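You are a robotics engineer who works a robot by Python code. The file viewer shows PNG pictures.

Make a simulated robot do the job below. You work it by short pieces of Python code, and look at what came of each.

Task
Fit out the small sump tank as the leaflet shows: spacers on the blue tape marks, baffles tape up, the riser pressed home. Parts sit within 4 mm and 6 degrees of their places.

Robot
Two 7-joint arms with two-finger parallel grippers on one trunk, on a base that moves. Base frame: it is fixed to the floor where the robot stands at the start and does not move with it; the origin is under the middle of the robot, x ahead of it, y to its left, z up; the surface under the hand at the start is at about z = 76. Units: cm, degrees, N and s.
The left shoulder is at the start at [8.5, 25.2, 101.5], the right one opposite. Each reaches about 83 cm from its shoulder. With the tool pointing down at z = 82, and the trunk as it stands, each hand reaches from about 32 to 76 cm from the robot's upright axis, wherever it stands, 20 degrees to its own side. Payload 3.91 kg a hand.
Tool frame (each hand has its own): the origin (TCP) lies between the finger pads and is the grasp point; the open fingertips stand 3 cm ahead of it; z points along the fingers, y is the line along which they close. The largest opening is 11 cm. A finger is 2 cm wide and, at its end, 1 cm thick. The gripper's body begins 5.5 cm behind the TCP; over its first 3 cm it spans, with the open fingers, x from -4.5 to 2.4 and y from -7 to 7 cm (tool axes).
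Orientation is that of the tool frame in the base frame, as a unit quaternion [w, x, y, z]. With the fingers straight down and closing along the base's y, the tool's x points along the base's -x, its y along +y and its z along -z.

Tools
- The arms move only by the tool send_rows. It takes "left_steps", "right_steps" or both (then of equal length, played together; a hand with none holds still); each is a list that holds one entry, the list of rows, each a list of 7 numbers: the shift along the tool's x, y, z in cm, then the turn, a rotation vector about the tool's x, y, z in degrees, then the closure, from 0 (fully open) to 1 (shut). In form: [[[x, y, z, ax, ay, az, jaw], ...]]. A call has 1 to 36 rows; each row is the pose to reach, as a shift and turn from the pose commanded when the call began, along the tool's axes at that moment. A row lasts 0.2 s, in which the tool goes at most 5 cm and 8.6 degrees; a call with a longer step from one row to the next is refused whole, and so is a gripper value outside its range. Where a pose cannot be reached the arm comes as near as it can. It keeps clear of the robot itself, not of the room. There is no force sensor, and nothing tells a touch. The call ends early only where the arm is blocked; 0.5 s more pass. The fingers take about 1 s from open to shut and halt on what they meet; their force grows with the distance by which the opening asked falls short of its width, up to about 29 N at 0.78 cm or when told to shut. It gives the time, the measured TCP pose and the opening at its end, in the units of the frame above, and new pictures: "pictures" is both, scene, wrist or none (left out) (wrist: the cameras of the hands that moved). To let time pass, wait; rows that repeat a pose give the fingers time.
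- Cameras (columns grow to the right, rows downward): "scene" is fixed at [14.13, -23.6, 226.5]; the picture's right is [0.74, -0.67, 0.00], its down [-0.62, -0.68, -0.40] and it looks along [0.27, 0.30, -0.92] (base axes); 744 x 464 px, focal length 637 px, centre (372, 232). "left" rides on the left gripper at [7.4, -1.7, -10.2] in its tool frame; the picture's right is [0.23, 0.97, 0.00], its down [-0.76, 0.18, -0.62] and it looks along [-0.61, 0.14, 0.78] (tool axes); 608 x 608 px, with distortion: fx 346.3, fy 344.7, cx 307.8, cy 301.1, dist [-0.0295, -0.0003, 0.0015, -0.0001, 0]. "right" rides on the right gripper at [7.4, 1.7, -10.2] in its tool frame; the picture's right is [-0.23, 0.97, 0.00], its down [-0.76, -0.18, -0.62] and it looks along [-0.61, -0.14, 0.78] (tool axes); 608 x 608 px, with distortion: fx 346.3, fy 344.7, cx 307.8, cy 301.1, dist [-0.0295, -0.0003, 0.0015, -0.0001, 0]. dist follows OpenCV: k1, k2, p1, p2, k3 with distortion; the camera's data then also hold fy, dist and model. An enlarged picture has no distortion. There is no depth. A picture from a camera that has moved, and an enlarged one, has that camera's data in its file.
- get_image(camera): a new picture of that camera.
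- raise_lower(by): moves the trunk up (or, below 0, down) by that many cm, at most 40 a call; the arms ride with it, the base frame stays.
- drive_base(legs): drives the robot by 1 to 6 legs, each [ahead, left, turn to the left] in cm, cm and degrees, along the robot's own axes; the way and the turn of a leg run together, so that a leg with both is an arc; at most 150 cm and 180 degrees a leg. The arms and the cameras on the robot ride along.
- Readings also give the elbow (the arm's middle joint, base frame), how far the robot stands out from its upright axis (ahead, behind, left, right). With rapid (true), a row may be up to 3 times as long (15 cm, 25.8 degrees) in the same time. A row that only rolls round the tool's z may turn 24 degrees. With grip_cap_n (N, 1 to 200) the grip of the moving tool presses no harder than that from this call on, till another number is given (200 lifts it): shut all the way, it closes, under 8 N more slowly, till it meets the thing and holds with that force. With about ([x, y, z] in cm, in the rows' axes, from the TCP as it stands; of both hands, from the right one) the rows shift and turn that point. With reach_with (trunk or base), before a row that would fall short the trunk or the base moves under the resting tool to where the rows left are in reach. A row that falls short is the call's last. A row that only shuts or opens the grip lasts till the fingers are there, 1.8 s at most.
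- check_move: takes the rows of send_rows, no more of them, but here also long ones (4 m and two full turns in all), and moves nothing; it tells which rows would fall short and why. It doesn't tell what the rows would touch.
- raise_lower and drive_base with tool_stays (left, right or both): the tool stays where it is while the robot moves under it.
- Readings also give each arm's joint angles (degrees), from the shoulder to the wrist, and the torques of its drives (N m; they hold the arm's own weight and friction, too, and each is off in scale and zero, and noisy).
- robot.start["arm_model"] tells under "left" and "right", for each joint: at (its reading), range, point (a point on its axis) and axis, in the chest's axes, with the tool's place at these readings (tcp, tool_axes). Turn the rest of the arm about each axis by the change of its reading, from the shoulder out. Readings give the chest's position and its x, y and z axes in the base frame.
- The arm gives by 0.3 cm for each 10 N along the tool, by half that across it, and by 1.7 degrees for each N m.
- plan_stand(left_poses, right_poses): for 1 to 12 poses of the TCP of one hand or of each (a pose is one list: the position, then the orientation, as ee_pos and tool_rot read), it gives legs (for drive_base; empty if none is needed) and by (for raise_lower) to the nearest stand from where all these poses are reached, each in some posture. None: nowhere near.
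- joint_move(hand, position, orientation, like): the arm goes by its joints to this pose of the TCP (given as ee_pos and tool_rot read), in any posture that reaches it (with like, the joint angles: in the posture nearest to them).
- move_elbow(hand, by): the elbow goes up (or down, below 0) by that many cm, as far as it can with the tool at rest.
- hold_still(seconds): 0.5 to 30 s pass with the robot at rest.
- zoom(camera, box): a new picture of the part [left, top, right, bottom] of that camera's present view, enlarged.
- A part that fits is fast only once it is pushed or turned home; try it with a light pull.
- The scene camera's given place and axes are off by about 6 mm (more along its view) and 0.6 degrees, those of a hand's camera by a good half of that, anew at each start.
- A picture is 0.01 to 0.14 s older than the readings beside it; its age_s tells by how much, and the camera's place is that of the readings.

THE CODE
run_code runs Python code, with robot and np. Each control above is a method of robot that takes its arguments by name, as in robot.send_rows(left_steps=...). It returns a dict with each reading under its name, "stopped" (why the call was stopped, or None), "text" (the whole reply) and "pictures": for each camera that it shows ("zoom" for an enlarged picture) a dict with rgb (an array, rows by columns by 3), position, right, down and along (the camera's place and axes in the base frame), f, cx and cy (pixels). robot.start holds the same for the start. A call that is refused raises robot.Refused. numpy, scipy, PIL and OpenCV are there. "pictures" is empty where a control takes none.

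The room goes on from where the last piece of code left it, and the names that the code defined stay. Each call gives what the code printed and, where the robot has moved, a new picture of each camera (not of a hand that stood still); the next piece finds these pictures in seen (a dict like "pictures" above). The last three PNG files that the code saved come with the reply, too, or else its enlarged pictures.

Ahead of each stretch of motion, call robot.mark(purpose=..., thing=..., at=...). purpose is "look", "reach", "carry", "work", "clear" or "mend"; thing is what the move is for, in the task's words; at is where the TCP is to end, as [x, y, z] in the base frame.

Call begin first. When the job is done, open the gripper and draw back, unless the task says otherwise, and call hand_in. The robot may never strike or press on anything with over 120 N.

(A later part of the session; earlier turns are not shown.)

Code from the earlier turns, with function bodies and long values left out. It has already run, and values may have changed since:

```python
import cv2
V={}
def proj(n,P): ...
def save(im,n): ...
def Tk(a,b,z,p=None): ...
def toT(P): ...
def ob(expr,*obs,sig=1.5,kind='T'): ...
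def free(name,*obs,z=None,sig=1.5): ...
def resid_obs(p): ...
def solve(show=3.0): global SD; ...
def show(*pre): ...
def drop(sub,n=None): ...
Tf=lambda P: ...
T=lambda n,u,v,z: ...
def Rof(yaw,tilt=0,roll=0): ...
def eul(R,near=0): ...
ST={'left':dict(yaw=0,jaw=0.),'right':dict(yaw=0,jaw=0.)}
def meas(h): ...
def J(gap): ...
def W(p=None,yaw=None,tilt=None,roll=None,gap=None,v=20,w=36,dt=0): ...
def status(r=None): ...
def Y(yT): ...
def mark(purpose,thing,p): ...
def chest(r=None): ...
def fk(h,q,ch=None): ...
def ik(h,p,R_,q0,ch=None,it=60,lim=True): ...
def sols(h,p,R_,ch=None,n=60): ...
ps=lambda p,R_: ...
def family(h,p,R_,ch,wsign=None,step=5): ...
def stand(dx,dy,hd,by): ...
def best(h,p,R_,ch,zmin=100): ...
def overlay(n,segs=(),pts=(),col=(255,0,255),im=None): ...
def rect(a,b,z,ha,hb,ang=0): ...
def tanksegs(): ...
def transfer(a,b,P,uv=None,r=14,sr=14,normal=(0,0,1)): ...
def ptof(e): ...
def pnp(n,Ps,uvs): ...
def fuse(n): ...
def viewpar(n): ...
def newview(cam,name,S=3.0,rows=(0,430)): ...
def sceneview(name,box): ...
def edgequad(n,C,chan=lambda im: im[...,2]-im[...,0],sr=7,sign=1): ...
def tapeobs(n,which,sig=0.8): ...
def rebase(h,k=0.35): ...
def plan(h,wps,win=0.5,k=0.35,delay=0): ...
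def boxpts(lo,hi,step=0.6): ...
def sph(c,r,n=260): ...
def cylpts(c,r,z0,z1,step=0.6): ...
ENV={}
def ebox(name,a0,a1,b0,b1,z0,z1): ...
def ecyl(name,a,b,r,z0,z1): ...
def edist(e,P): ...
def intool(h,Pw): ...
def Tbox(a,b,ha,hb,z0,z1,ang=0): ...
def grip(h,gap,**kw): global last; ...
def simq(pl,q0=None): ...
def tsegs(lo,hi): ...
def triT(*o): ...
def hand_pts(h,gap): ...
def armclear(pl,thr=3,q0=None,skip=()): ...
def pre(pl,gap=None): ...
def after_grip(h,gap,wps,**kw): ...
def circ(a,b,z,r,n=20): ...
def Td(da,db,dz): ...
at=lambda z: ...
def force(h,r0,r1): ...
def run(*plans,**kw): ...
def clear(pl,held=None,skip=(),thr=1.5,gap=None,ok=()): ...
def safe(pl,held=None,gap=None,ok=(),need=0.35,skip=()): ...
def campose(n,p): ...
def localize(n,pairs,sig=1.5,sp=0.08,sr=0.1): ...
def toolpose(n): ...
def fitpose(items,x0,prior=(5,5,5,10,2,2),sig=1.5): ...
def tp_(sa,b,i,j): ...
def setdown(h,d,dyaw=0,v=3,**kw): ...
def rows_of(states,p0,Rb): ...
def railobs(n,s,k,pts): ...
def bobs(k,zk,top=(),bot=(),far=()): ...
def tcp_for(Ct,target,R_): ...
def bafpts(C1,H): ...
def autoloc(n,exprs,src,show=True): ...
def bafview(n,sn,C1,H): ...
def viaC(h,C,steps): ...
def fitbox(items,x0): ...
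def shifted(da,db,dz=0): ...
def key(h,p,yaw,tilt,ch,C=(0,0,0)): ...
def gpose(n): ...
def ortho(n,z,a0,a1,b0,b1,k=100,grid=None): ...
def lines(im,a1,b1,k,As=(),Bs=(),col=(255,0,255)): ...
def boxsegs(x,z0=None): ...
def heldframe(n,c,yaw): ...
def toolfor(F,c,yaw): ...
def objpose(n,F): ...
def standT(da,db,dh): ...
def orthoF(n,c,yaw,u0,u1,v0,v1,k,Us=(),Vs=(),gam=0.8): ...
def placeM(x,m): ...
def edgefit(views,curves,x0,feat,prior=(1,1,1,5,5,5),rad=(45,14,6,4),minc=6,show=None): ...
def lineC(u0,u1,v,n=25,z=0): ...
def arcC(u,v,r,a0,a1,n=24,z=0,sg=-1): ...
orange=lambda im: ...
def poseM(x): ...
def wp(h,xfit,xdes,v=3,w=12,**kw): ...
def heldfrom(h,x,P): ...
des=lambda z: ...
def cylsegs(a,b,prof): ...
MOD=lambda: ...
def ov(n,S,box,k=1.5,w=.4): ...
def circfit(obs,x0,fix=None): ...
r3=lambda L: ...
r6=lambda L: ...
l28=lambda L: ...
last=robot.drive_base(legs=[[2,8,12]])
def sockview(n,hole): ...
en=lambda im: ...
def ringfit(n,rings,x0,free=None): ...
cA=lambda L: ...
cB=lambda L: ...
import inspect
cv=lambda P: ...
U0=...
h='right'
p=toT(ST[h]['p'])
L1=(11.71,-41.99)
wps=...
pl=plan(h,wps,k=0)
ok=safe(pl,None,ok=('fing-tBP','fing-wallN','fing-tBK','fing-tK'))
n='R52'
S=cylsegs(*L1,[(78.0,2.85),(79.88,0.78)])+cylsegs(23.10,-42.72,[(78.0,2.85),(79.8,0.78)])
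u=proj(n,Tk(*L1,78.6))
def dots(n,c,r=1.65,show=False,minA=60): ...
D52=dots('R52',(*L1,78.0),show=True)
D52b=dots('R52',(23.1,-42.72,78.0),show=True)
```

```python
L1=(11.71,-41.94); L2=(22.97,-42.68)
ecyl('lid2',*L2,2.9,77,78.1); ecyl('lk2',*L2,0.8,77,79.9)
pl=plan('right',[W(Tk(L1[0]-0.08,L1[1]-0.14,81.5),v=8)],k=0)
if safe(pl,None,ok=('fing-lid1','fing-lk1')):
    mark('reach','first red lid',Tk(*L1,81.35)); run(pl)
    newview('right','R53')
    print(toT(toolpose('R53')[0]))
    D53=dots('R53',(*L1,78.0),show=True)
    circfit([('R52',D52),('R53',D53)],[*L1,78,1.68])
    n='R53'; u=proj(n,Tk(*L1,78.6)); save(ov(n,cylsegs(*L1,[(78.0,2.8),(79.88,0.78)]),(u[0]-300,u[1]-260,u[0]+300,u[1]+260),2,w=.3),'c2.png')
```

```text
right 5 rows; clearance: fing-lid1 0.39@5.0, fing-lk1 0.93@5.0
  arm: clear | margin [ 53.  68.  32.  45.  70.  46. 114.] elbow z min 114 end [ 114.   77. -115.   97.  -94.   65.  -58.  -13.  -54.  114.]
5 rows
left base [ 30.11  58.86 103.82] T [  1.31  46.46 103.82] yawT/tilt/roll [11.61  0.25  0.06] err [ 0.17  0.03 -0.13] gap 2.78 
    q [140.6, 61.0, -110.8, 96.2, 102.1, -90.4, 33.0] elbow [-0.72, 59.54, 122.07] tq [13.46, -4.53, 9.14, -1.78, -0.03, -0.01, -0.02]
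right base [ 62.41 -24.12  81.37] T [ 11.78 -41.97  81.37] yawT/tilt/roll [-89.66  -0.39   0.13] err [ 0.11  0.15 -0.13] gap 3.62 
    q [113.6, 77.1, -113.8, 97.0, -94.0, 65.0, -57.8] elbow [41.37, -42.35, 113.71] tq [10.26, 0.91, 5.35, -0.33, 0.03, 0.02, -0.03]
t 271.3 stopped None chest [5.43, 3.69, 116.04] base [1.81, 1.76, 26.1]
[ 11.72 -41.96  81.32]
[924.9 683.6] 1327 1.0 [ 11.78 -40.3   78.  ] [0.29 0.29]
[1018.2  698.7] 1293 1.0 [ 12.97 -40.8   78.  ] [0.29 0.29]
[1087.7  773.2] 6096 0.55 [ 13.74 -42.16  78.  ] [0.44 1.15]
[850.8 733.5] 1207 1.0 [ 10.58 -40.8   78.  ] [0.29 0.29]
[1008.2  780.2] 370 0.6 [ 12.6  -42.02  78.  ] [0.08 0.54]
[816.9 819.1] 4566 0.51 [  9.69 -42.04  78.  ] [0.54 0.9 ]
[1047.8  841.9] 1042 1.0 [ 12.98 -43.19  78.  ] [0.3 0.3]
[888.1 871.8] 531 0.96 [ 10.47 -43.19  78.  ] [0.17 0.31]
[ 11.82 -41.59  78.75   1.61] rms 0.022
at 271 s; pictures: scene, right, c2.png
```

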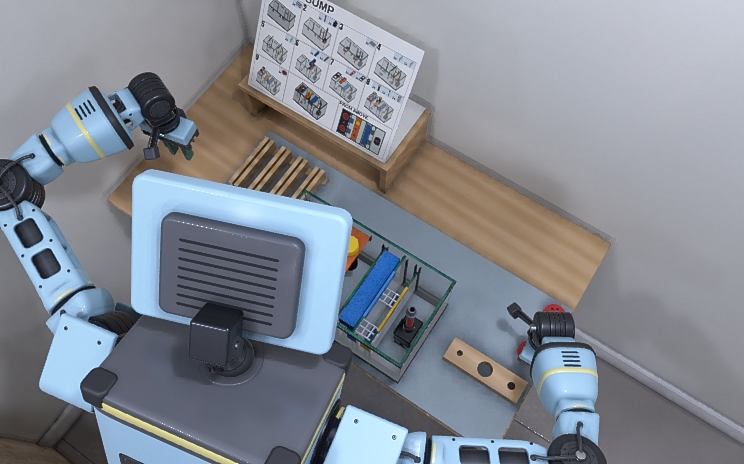

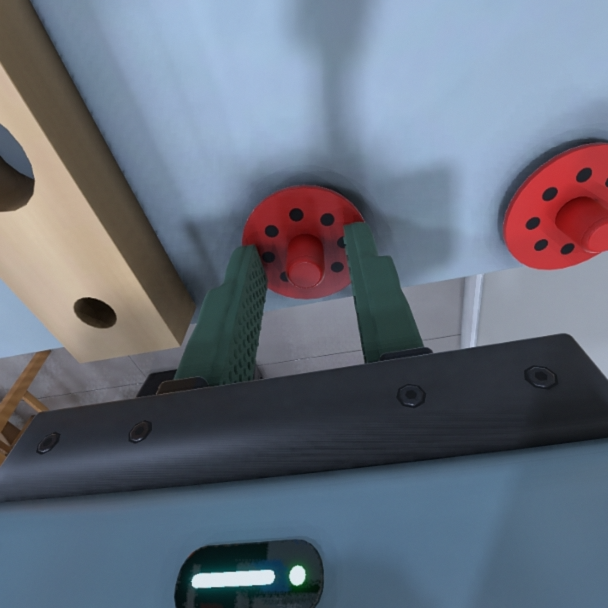

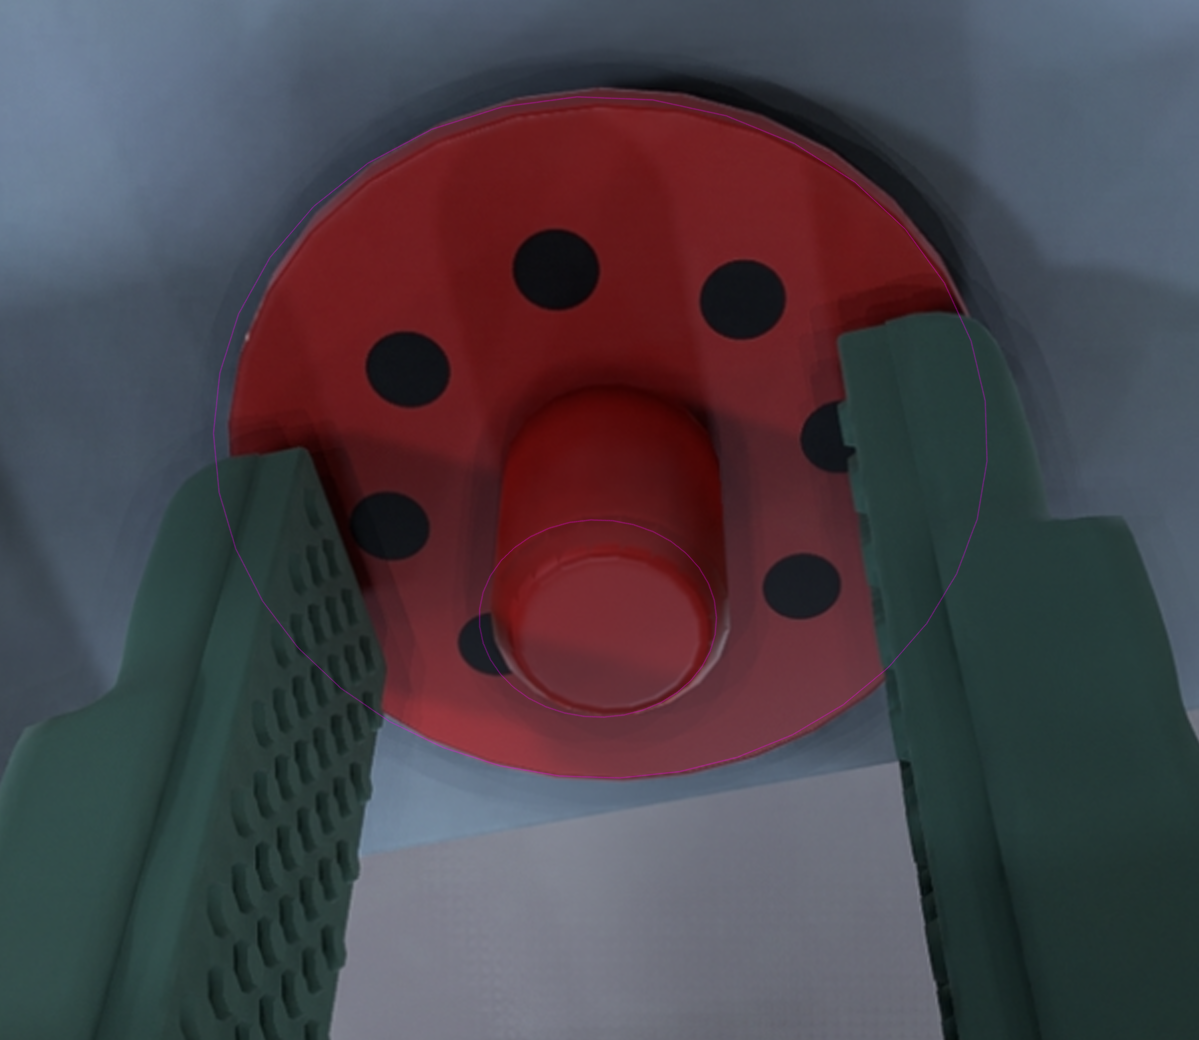

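```python
mark('reach','first red lid',Tk(*L1,81.35))
grip('right',0.6)
newview('right','R54')
print(toT(toolpose('R54')[0]))
D54=dots('R54',(*L1,78.0),show=True)
n='R54'; u=proj(n,Tk(*L1,78.6)); save(ov(n,cylsegs(*L1,[(78.0,2.8),(79.88,0.78)]),(u[0]-300,u[1]-260,u[0]+300,u[1]+260),2,w=.3),'c2.png')
```

```text
right gap 1.46 stopped None
[ 11.73 -41.94  81.43]
[917.5 682.6] 1326 1.0 [ 11.7  -40.28  78.  ] [0.29 0.29]
[1010.7  697.5] 1321 1.0 [ 12.9  -40.78  78.  ] [0.29 0.3 ]
[843.8 733.2] 1228 1.0 [ 10.5  -40.79  78.  ] [0.29 0.3 ]
[1031.   810.9] 17224 0.58 [ 12.85 -42.64  78.  ] [0.88 1.67]
[854.8 828.2] 12400 0.65 [ 10.2  -42.34  78.  ] [0.81 1.43]
at 272 s; pictures: scene, right, c2.png
```

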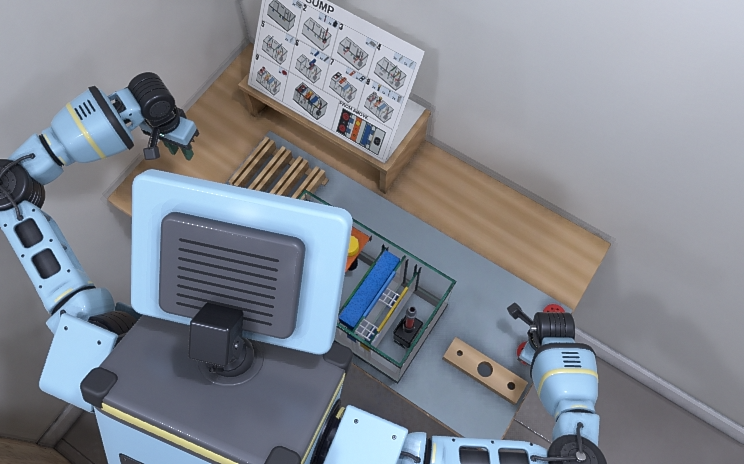

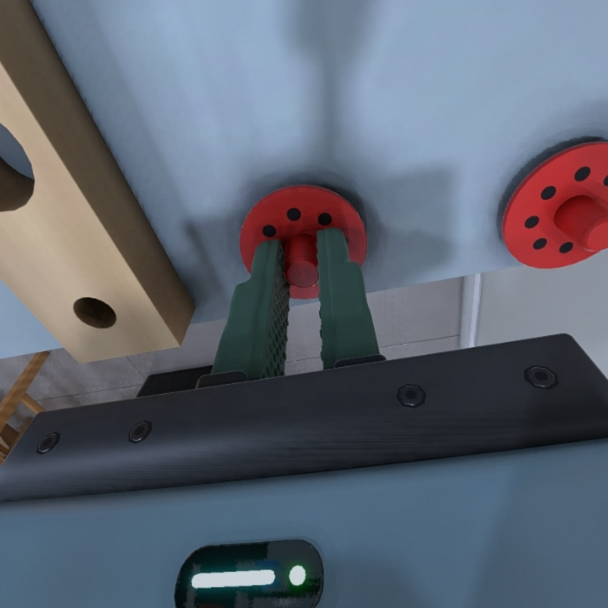

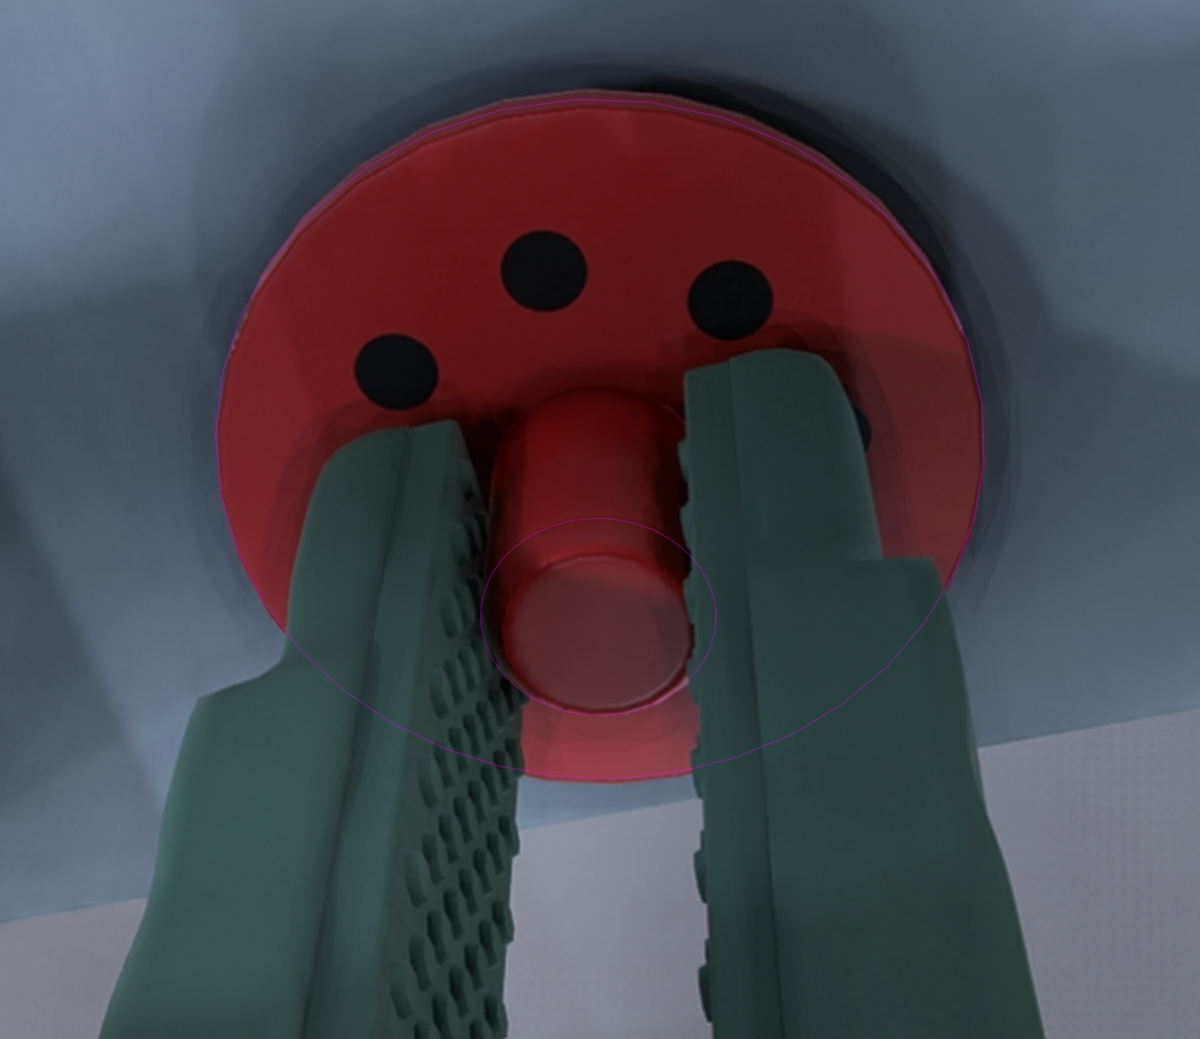

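```python
FL=heldframe('R54',(11.70,-41.97,78.0),0); print(FL[0].round(2))
tt=np.linspace(0,2*np.pi,24,endpoint=False)
PL=np.vstack([np.c_[r*np.cos(tt),r*np.sin(tt),np.full(24,z)] for r,z in ((2.8,0),(2.8,-.35),(2.1,-1.1),(1,-1.1))])
heldL=FL[0]+PL@FL[1].T
ENV.pop('lid1'); ENV.pop('lk1')
K1=(5.47,15.67); K2=(-5.79,15.60)
tp,R_=toolfor(FL,(*K1,96.65),0); print(toT(tp),eul(R_))
p=toT(ST['right']['p']); t=toT(tp)
wps=[W(Tk(p[0],p[1],85),v=12),W(Tk(11.3,-39,95),v=23),W(Tk(10,-29,102.6),v=23),W(Tk(6.5,6,102.8),v=23),W(Tk(t[0],t[1]-0.1,102.4),v=18),W(Tk(t[0],t[1]-0.1,t[2]),v=8)]
pl=plan('right',wps,k=0)
ok=safe(pl,heldL,ok=('held-table',)); print(ok)
```

```text
[-0.03 -0.05  3.43]
[  5.5   15.7  100.08] (np.float64(-75.2101146810606), np.float64(-0.09658770181981906), np.float64(-0.2091080436238232))
right 21 rows; clearance: held-table 0.17@0.0, held-tK1 0.95@21.0, held-wallL 1.2@21.0
  arm: clear | margin [ 37.  22.  34.  29.  70.  22. 114.] elbow z min 114 end [126.  -1. -98.  77. -78.  85.  -2.   2. -15. 121.]
True
at 272 s; pictures: scene
```

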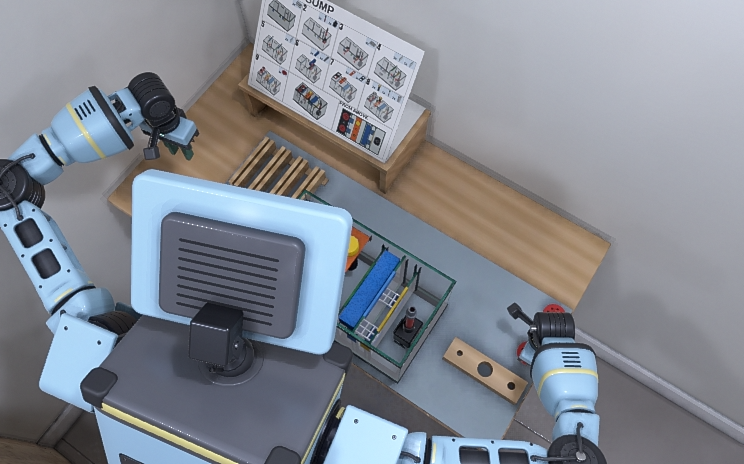

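```python
mark('carry','first red lid',Tk(t[0],t[1],98.4))
run(pl)
newview('right','R55')
def lidview(n,F,K):
    c,ang=objpose(n,F); print('lid',c.round(2),ang.round(2),'tcp',toT(toolpose(n)[0]).round(2))
    S=circ(*c,2.8,48)+circ(*K,94.65,2.99,48)+circ(*K,93.33,2.99,48)+rect(-0.06,15.69,93.33,10.3,3.635)+tanksegs()
    save(ov(n,S,(0,0,1824,1290),0.75),'c1.png')
    u=proj(n,Tk(*K,95.5)); save(ov(n,S,(u[0]-270,u[1]-230,u[0]+270,u[1]+230),2.5,w=.3),'c2.png'); print('origin',u-[270,230])
    return u-[270,230]
o55=lidview('R55',FL,K1)
D55=dots('R55',objpose('R55',FL)[0],show=True); print(D54.round(1))
```

```text
21 rows
left base [ 30.11  58.86 103.82] T [  1.31  46.46 103.82] yawT/tilt/roll [11.61  0.25  0.06] err [ 0.17  0.03 -0.13] gap 2.78 
    q [139.6, 60.8, -111.2, 96.1, 101.9, -89.7, 32.9] elbow [-0.86, 59.6, 122.29] tq [13.75, -4.4, 9.26, -1.75, 0.01, 0.03, -0.04]
right base [41.7  30.05 99.95] T [ 5.31 15.66 99.95] yawT/tilt/roll [-89.82  -0.11  -0.23] err [-0.2   0.01 -0.13] gap 1.46 
    q [124.5, -1.3, -97.0, 77.1, -79.1, 85.4, -1.4] elbow [45.68, -0.47, 120.76] tq [17.32, 2.74, 6.34, -1.09, -0.02, -0.09, -0.09]
t 276.6 stopped None chest [5.28, 3.65, 116.62] base [1.81, 1.76, 26.1]
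lid [ 5.33 15.65 96.53] [ 0.    0.03 -0.04] tcp [ 5.37 15.69 99.96]
origin [684.62 521.7 ]
[917.6 682.5] 1313 1.0 [ 5.34 17.34 96.53] [0.29 0.29]
[1028.9  803.7] 18675 0.58 [ 6.48 15.12 96.53] [0.86 1.92]
[844.2 733.7] 1267 0.87 [ 4.13 16.83 96.53] [0.29 0.31]
[856.1 829.5] 12062 0.58 [ 3.85 15.26 96.53] [0.76 1.48]
[[ 917.5  682.6]
 [1010.7  697.5]
 [ 843.8  733.2]]
at 277 s; pictures: scene, right, c1.png, c2.png
```

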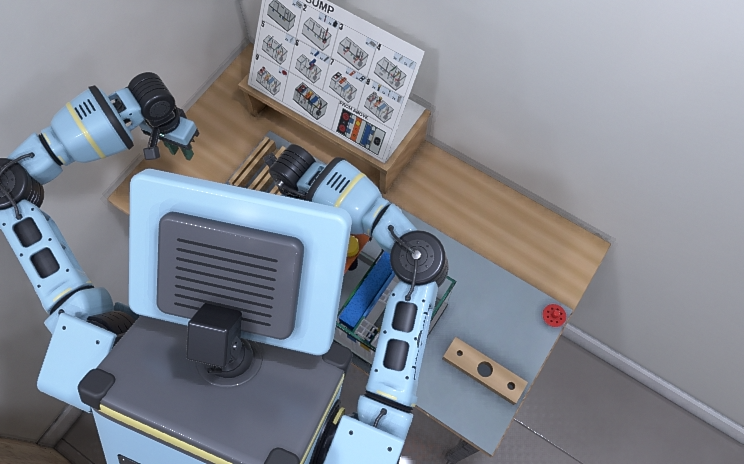

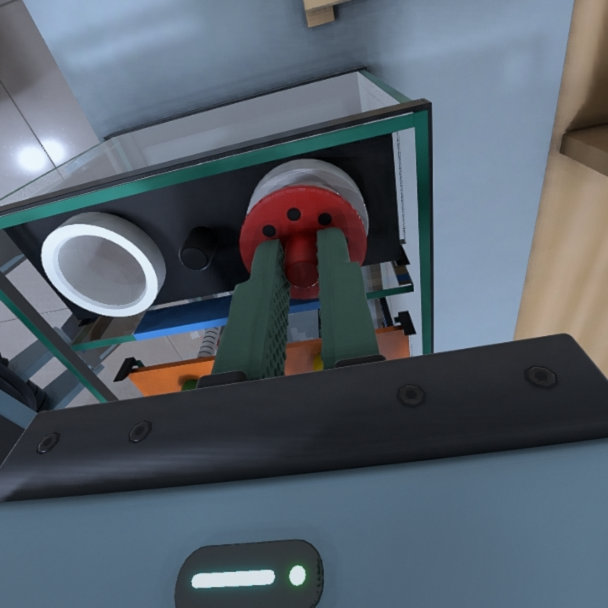

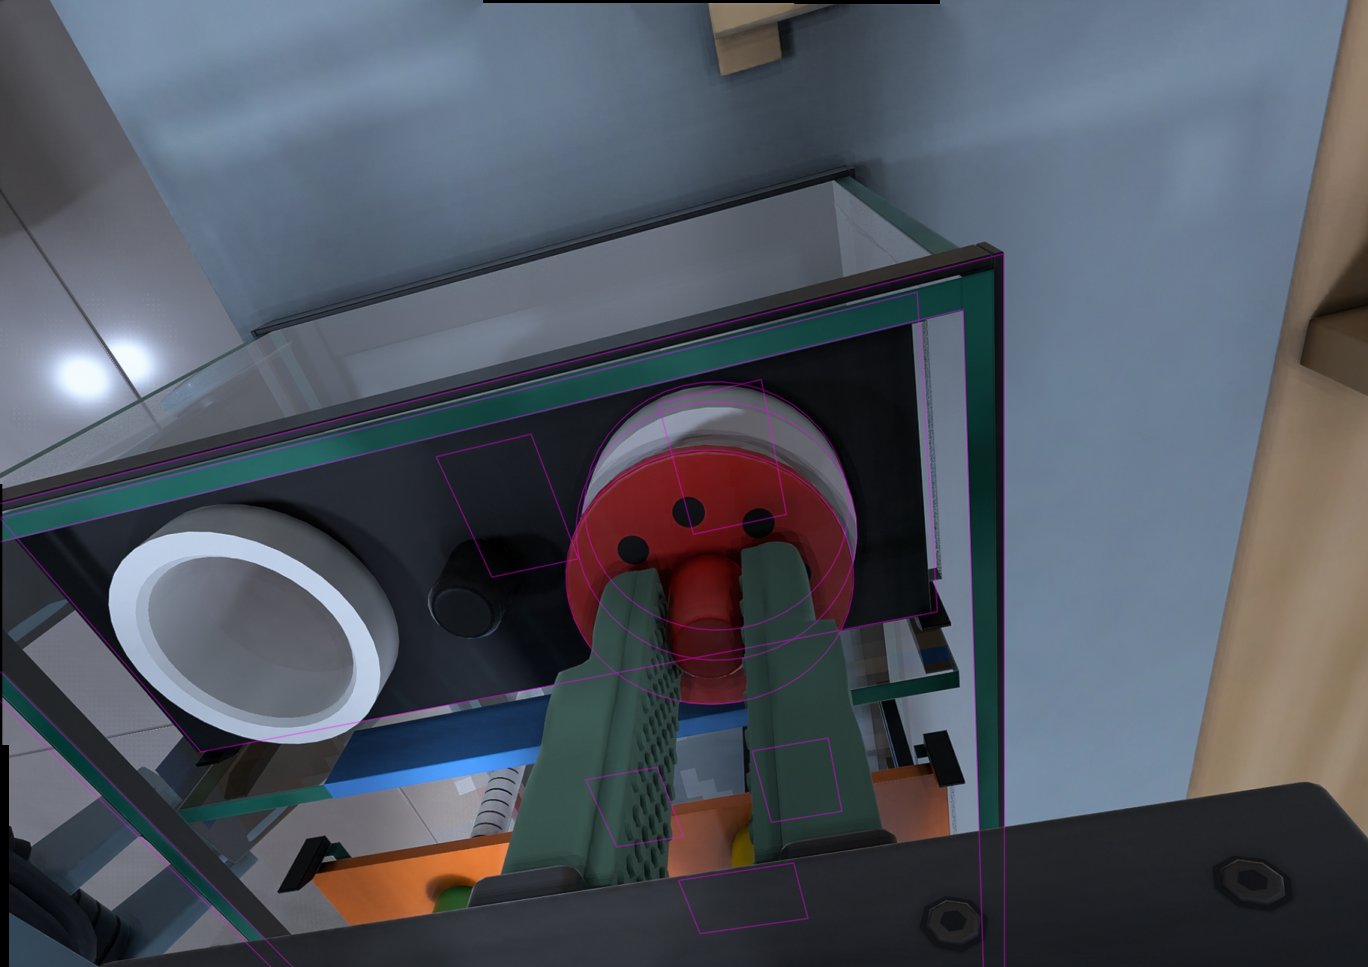

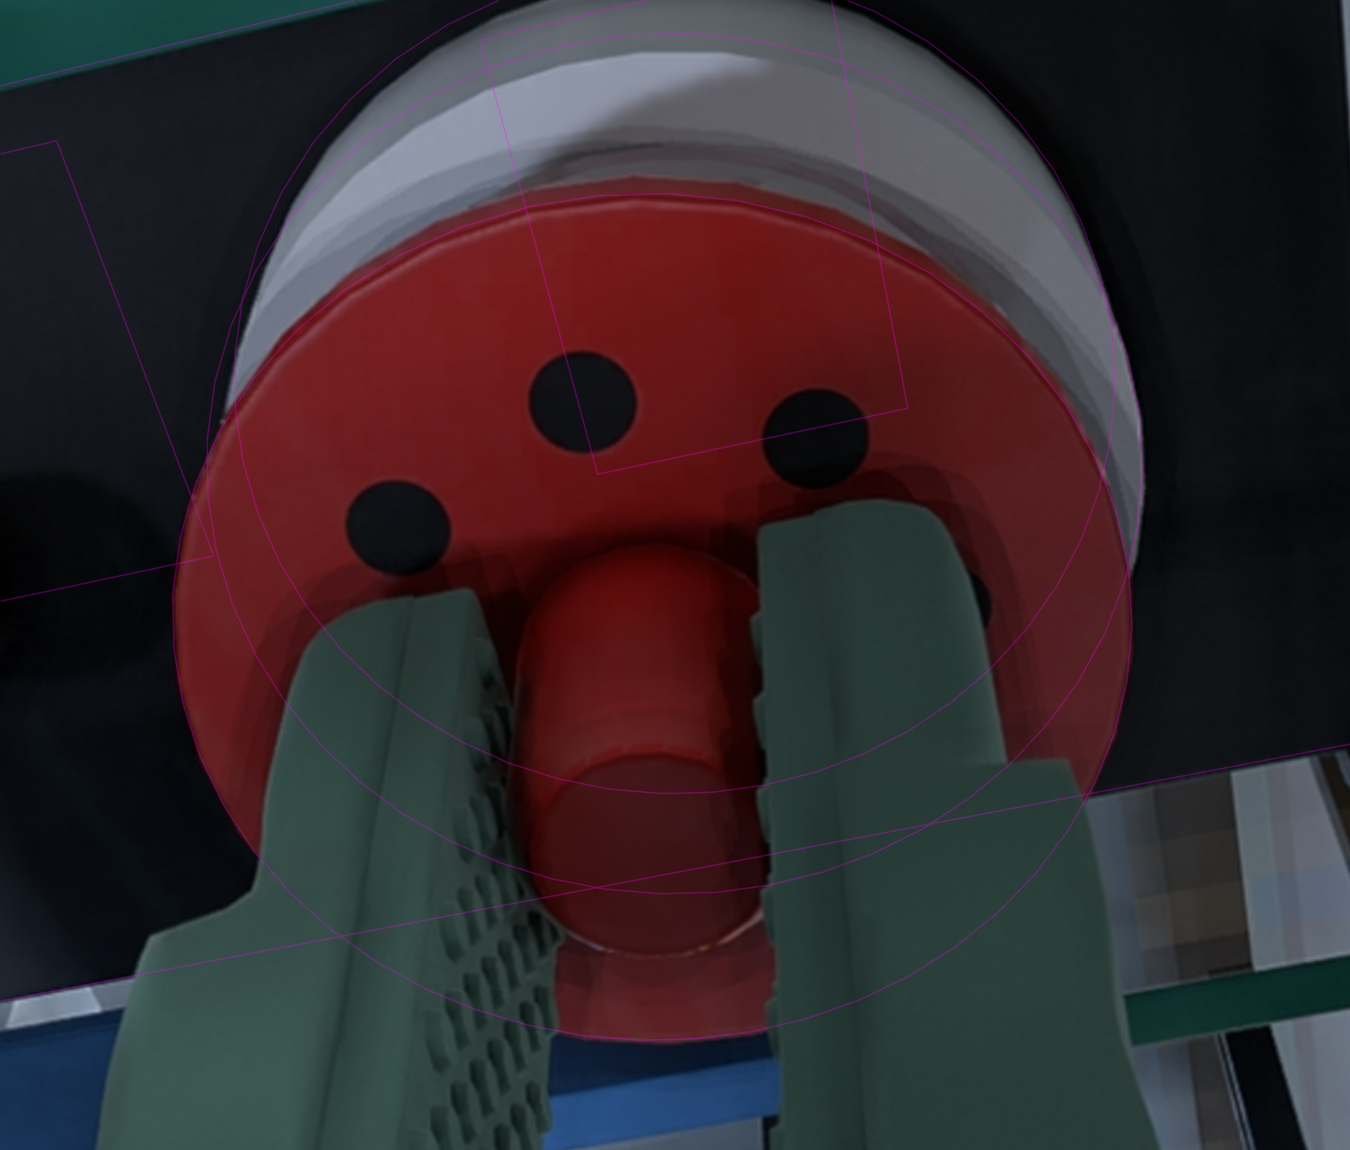

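```python
n='R55'; im=V[n]['rgb']
x0,y0,x1,y1=120,660,560,1010
g=im[y0:y1,x0:x1].astype(float).mean(2)
# rays from the centre of sock 2: outer edge of the bright top ring
def ringedge(n,c,z,r0,r1,ts,sign=-1):
    g=cv2.GaussianBlur(V[n]['rgb'].astype(np.float32).mean(2),(0,0),1.0); out=[]
    from scipy.ndimage import map_coordinates
    for t_ in np.radians(ts):
        rr=np.linspace(r0,r1,60); P=np.array([proj(n,Tk(c[0]+r*np.cos(t_),c[1]+r*np.sin(t_),z)) for r in rr])
        s=map_coordinates(g,[P[:,1],P[:,0]],order=1); d=np.gradient(s)*sign; i=np.argmax(d)
        if 0<i<59: out.append(P[i])
    return np.array(out)
U55=ringedge('R55',K2,94.7,2.65,3.15,range(0,360,12))
x=circfit([('R51',U0),('R55',U55)],[-5.8,15.6,94.7,2.95])
circfit([('R55',U55)],[-5.8,15.6,94.7,2.95],fix={3:x[3]})
cv55=lambda P:(np.array(P,float)+.5)/2.5-.5+o55
U1=cv55([(660,52),(590,58),(520,76),(400,130),(310,215),(255,310),(228,400),(1110,320),(1140,440),(1140,540)])
circfit([('R55',U1)],[5.5,15.6,94.7,2.95],fix={2:x[2]})
circfit([('R55',U1)],[5.5,15.6,94.7,2.95],fix={2:x[2],3:x[3]})
U45=ringedge('R45',K1,94.7,2.7,3.2,range(0,360,12))
circfit([('R55',U1),('R45',U45)],[5.5,15.6,94.7,2.95])
circfit([('R45',U45)],[5.5,15.6,94.7,2.95],fix={3:x[3]})
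```

```text
[-5.8  15.56 94.68  2.97] rms 0.019
[-5.83 15.54 94.64  2.97] rms 0.016
[ 5.49 15.62 94.68  2.96] rms 0.014
[ 5.48 15.61 94.68  2.97] rms 0.015
[ 5.43 15.47 94.39  3.03] rms 0.041
[ 5.47 15.64 94.67  2.97] rms 0.041
at 277 s; pictures: none, as the robot has not moved
```

```python
K1=(5.48,15.62); K2=(-5.81,15.55)
r0=last; p=toT(ST['right']['p']); print(p)
wps=[W(Tk(p[0]+0.17,p[1]-0.06,p[2]-0.3),v=2.5),W(Tk(p[0]+0.17,p[1]-0.08,p[2]-1.42),v=2.5)]
pl=plan('right',wps,k=0)
if safe(pl,heldL,ok=('held-tK1',)):
    mark('carry','first red lid',Tk(K1[0],K1[1],98.5)); run(pl)
    print(force('right',r0,last))
    newview('right','R56'); o56=lidview('R56',FL,K1)
    D56=dots('R56',objpose('R56',FL)[0],show=True)
```

```text
[  5.5   15.6  100.08]
right 6 rows; clearance: held-tK1 -0.47@6.0, held-tBP 0.8@6.0, fing-tK1 1.05@6.0, held-wallL 1.12@2.5, held-tB0 1.26@6.0
  arm: clear | margin [ 46.  22.  49.  67.  84.  30. 170.] elbow z min 120 end [123.  -1. -98.  77. -80.  84.  -2.   2. -15. 120.]
6 rows
left base [ 30.11  58.87 103.82] T [  1.32  46.47 103.82] yawT/tilt/roll [11.61  0.25  0.06] err [ 0.17  0.04 -0.13] gap 2.78 
    q [139.6, 60.8, -111.2, 96.1, 101.9, -89.7, 32.9] elbow [-0.86, 59.6, 122.29] tq [13.58, -5.0, 9.11, -1.76, -0.03, 0.0, 0.01]
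right base [41.88 30.11 98.62] T [ 5.5  15.68 98.62] yawT/tilt/roll [-89.82  -0.11  -0.23] err [-0.21  0.11 -0.04] gap 1.46 
    q [123.3, -1.2, -97.9, 76.8, -80.1, 84.3, -1.7] elbow [46.51, -0.44, 120.29] tq [17.73, 1.78, 6.12, -0.95, -0.08, -0.02, -0.07]
t 278.0 stopped None chest [5.28, 3.65, 116.62] base [1.81, 1.76, 26.1]
[-0.84  0.66  0.16]
lid [ 5.58 15.64 95.17] [-0.    0.   -0.01] tcp [ 5.61 15.68 98.59]
origin [669.63 572.25]
[917.6 682.5] 1307 1.0 [ 5.58 17.33 95.17] [0.29 0.29]
[1028.2  802.9] 19271 0.67 [ 6.71 15.12 95.17] [0.87 1.92]
[844.  733.3] 1226 1.0 [ 4.37 16.82 95.17] [0.29 0.3 ]
[864.4 819.1] 7961 0.48 [ 4.26 15.4  95.17] [0.6  1.54]
[864.8 897.6] 77 0.0 [ 3.86 14.   95.17] [0.05 0.16]
at 278 s; pictures: scene, right, c1.png, c2.png
```

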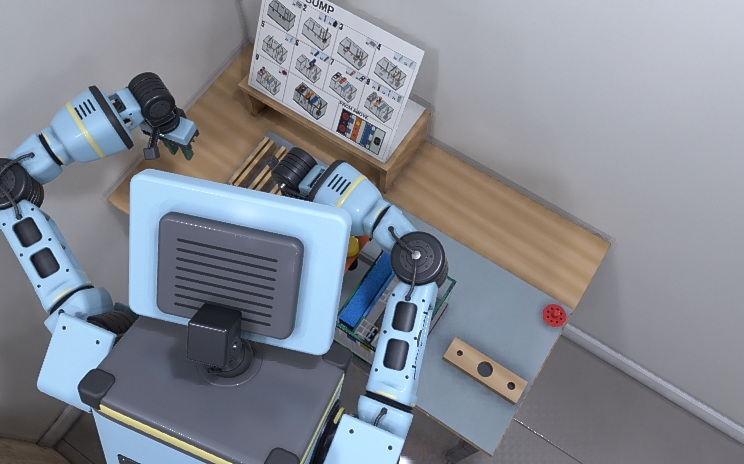

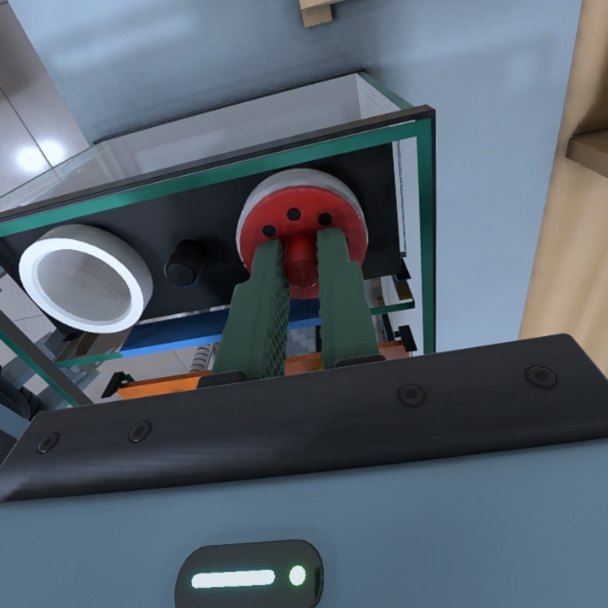

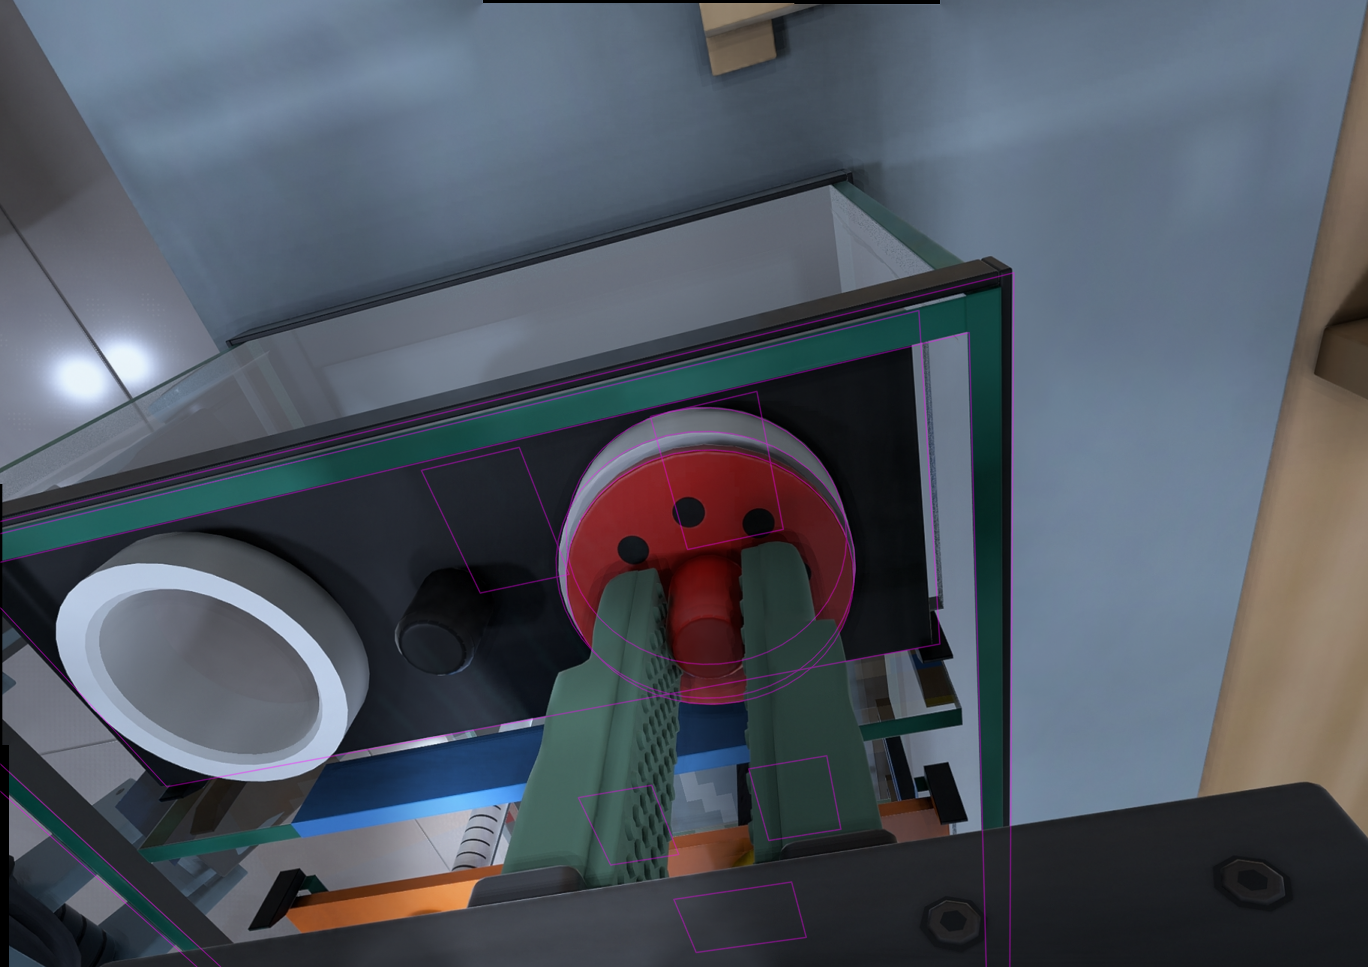

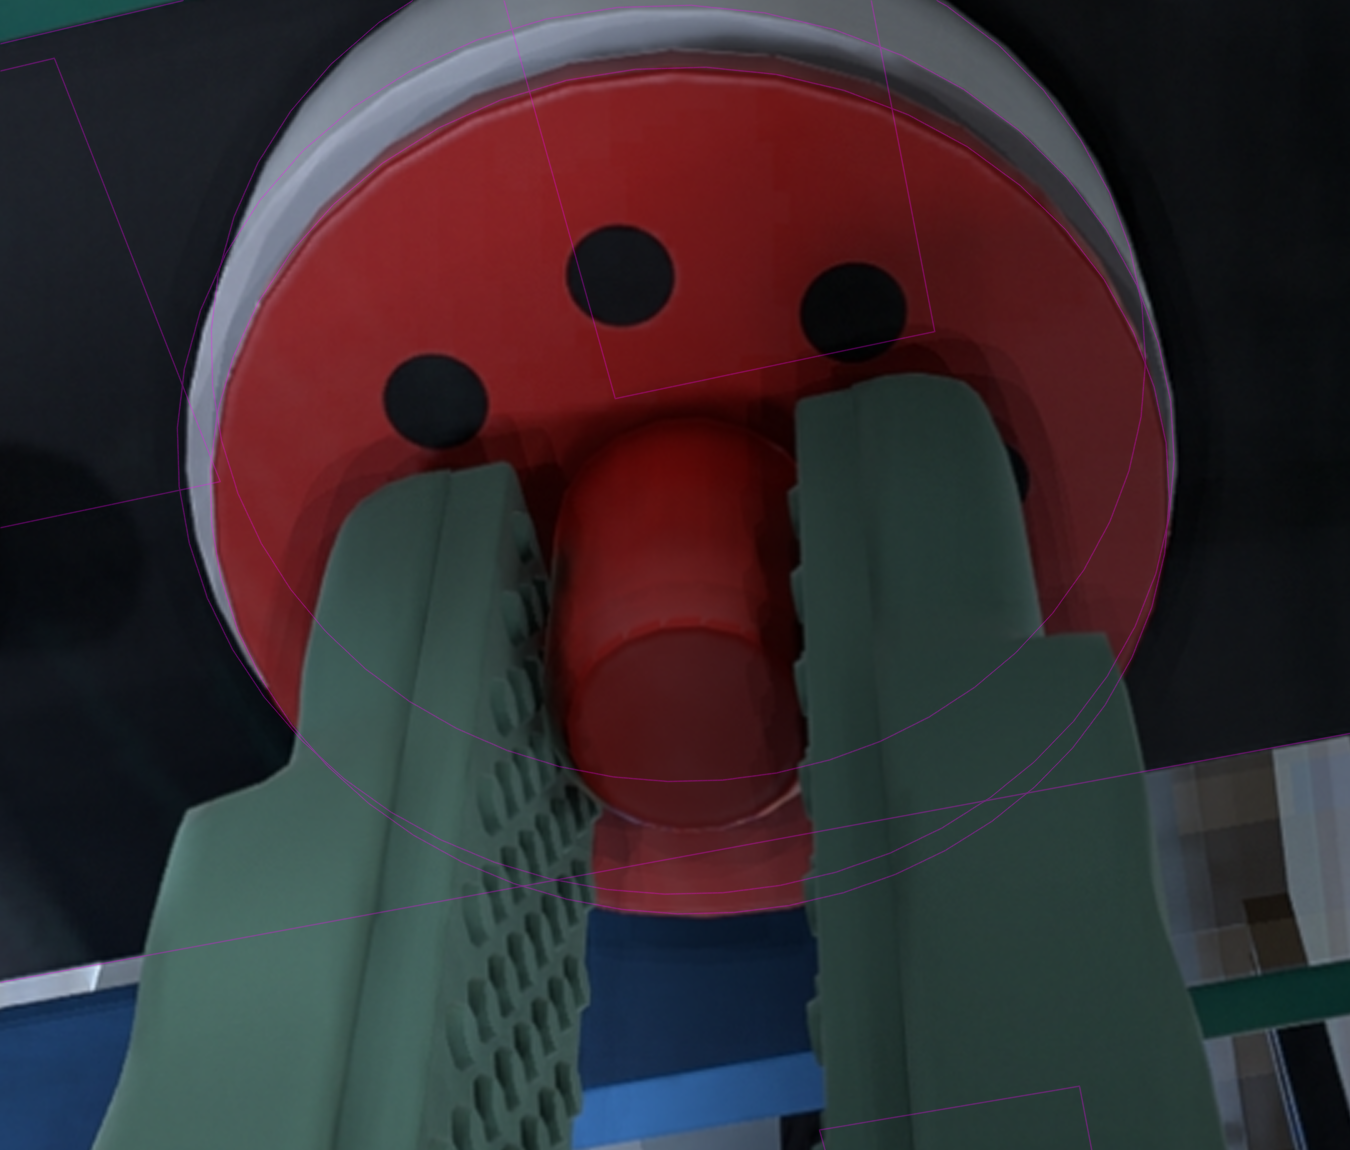

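```python
def setdown(d,g):
    p=toT(ST['right']['p']); pl=plan('right',[W(Tk(*(p+d)),v=2)],k=0)
    s=pl['states'][-1].copy(); s2=s.copy(); s2[6]=J(g); pl['states']=np.array([s,s2]); return pl
pl=setdown(np.array([-0.04,-0.02,-0.12]),3.2); print(np.round(rows_of(pl['states'],pl['p0'],pl['Rb']),3))
mark('clear','first red lid',Tk(K1[0],K1[1],98.5))
run(pl,quiet=True)
newview('right','R57'); o57=lidview('R57',FL,K1)
D57=dots('R57',(*K1,95.05),show=True)
circfit([('R57',D57)],[*K1,95.05,1.69],fix={3:1.69})
```

```text
[[-0.02 -0.04  0.12  0.    0.    0.    0.94]
 [-0.02 -0.04  0.12  0.    0.    0.    0.71]]
lid [ 5.52 15.63 95.17] [-0.03  0.03  0.02] tcp [ 5.55 15.66 98.59]
origin [673.06 570.77]
[918.2 682.8] 1295 1.0 [ 5.51 17.26 95.05] [0.29 0.29]
[1011.5  697.6] 1319 1.0 [ 6.73 16.76 95.05] [0.29 0.3 ]
[1072.5  784.7] 8721 0.51 [ 7.34 15.2  95.05] [0.55 1.44]
[844.4 733. ] 1180 1.0 [ 4.3  16.76 95.05] [0.28 0.3 ]
[818.1 821.2] 5561 0.54 [ 3.49 15.44 95.05] [0.48 1.08]
[882.9 871.7] 539 0.97 [ 4.2  14.33 95.05] [0.18 0.31]
[ 5.54 15.67 95.27  1.69] rms 0.000
at 279 s; pictures: scene, right, c1.png, c2.png
```

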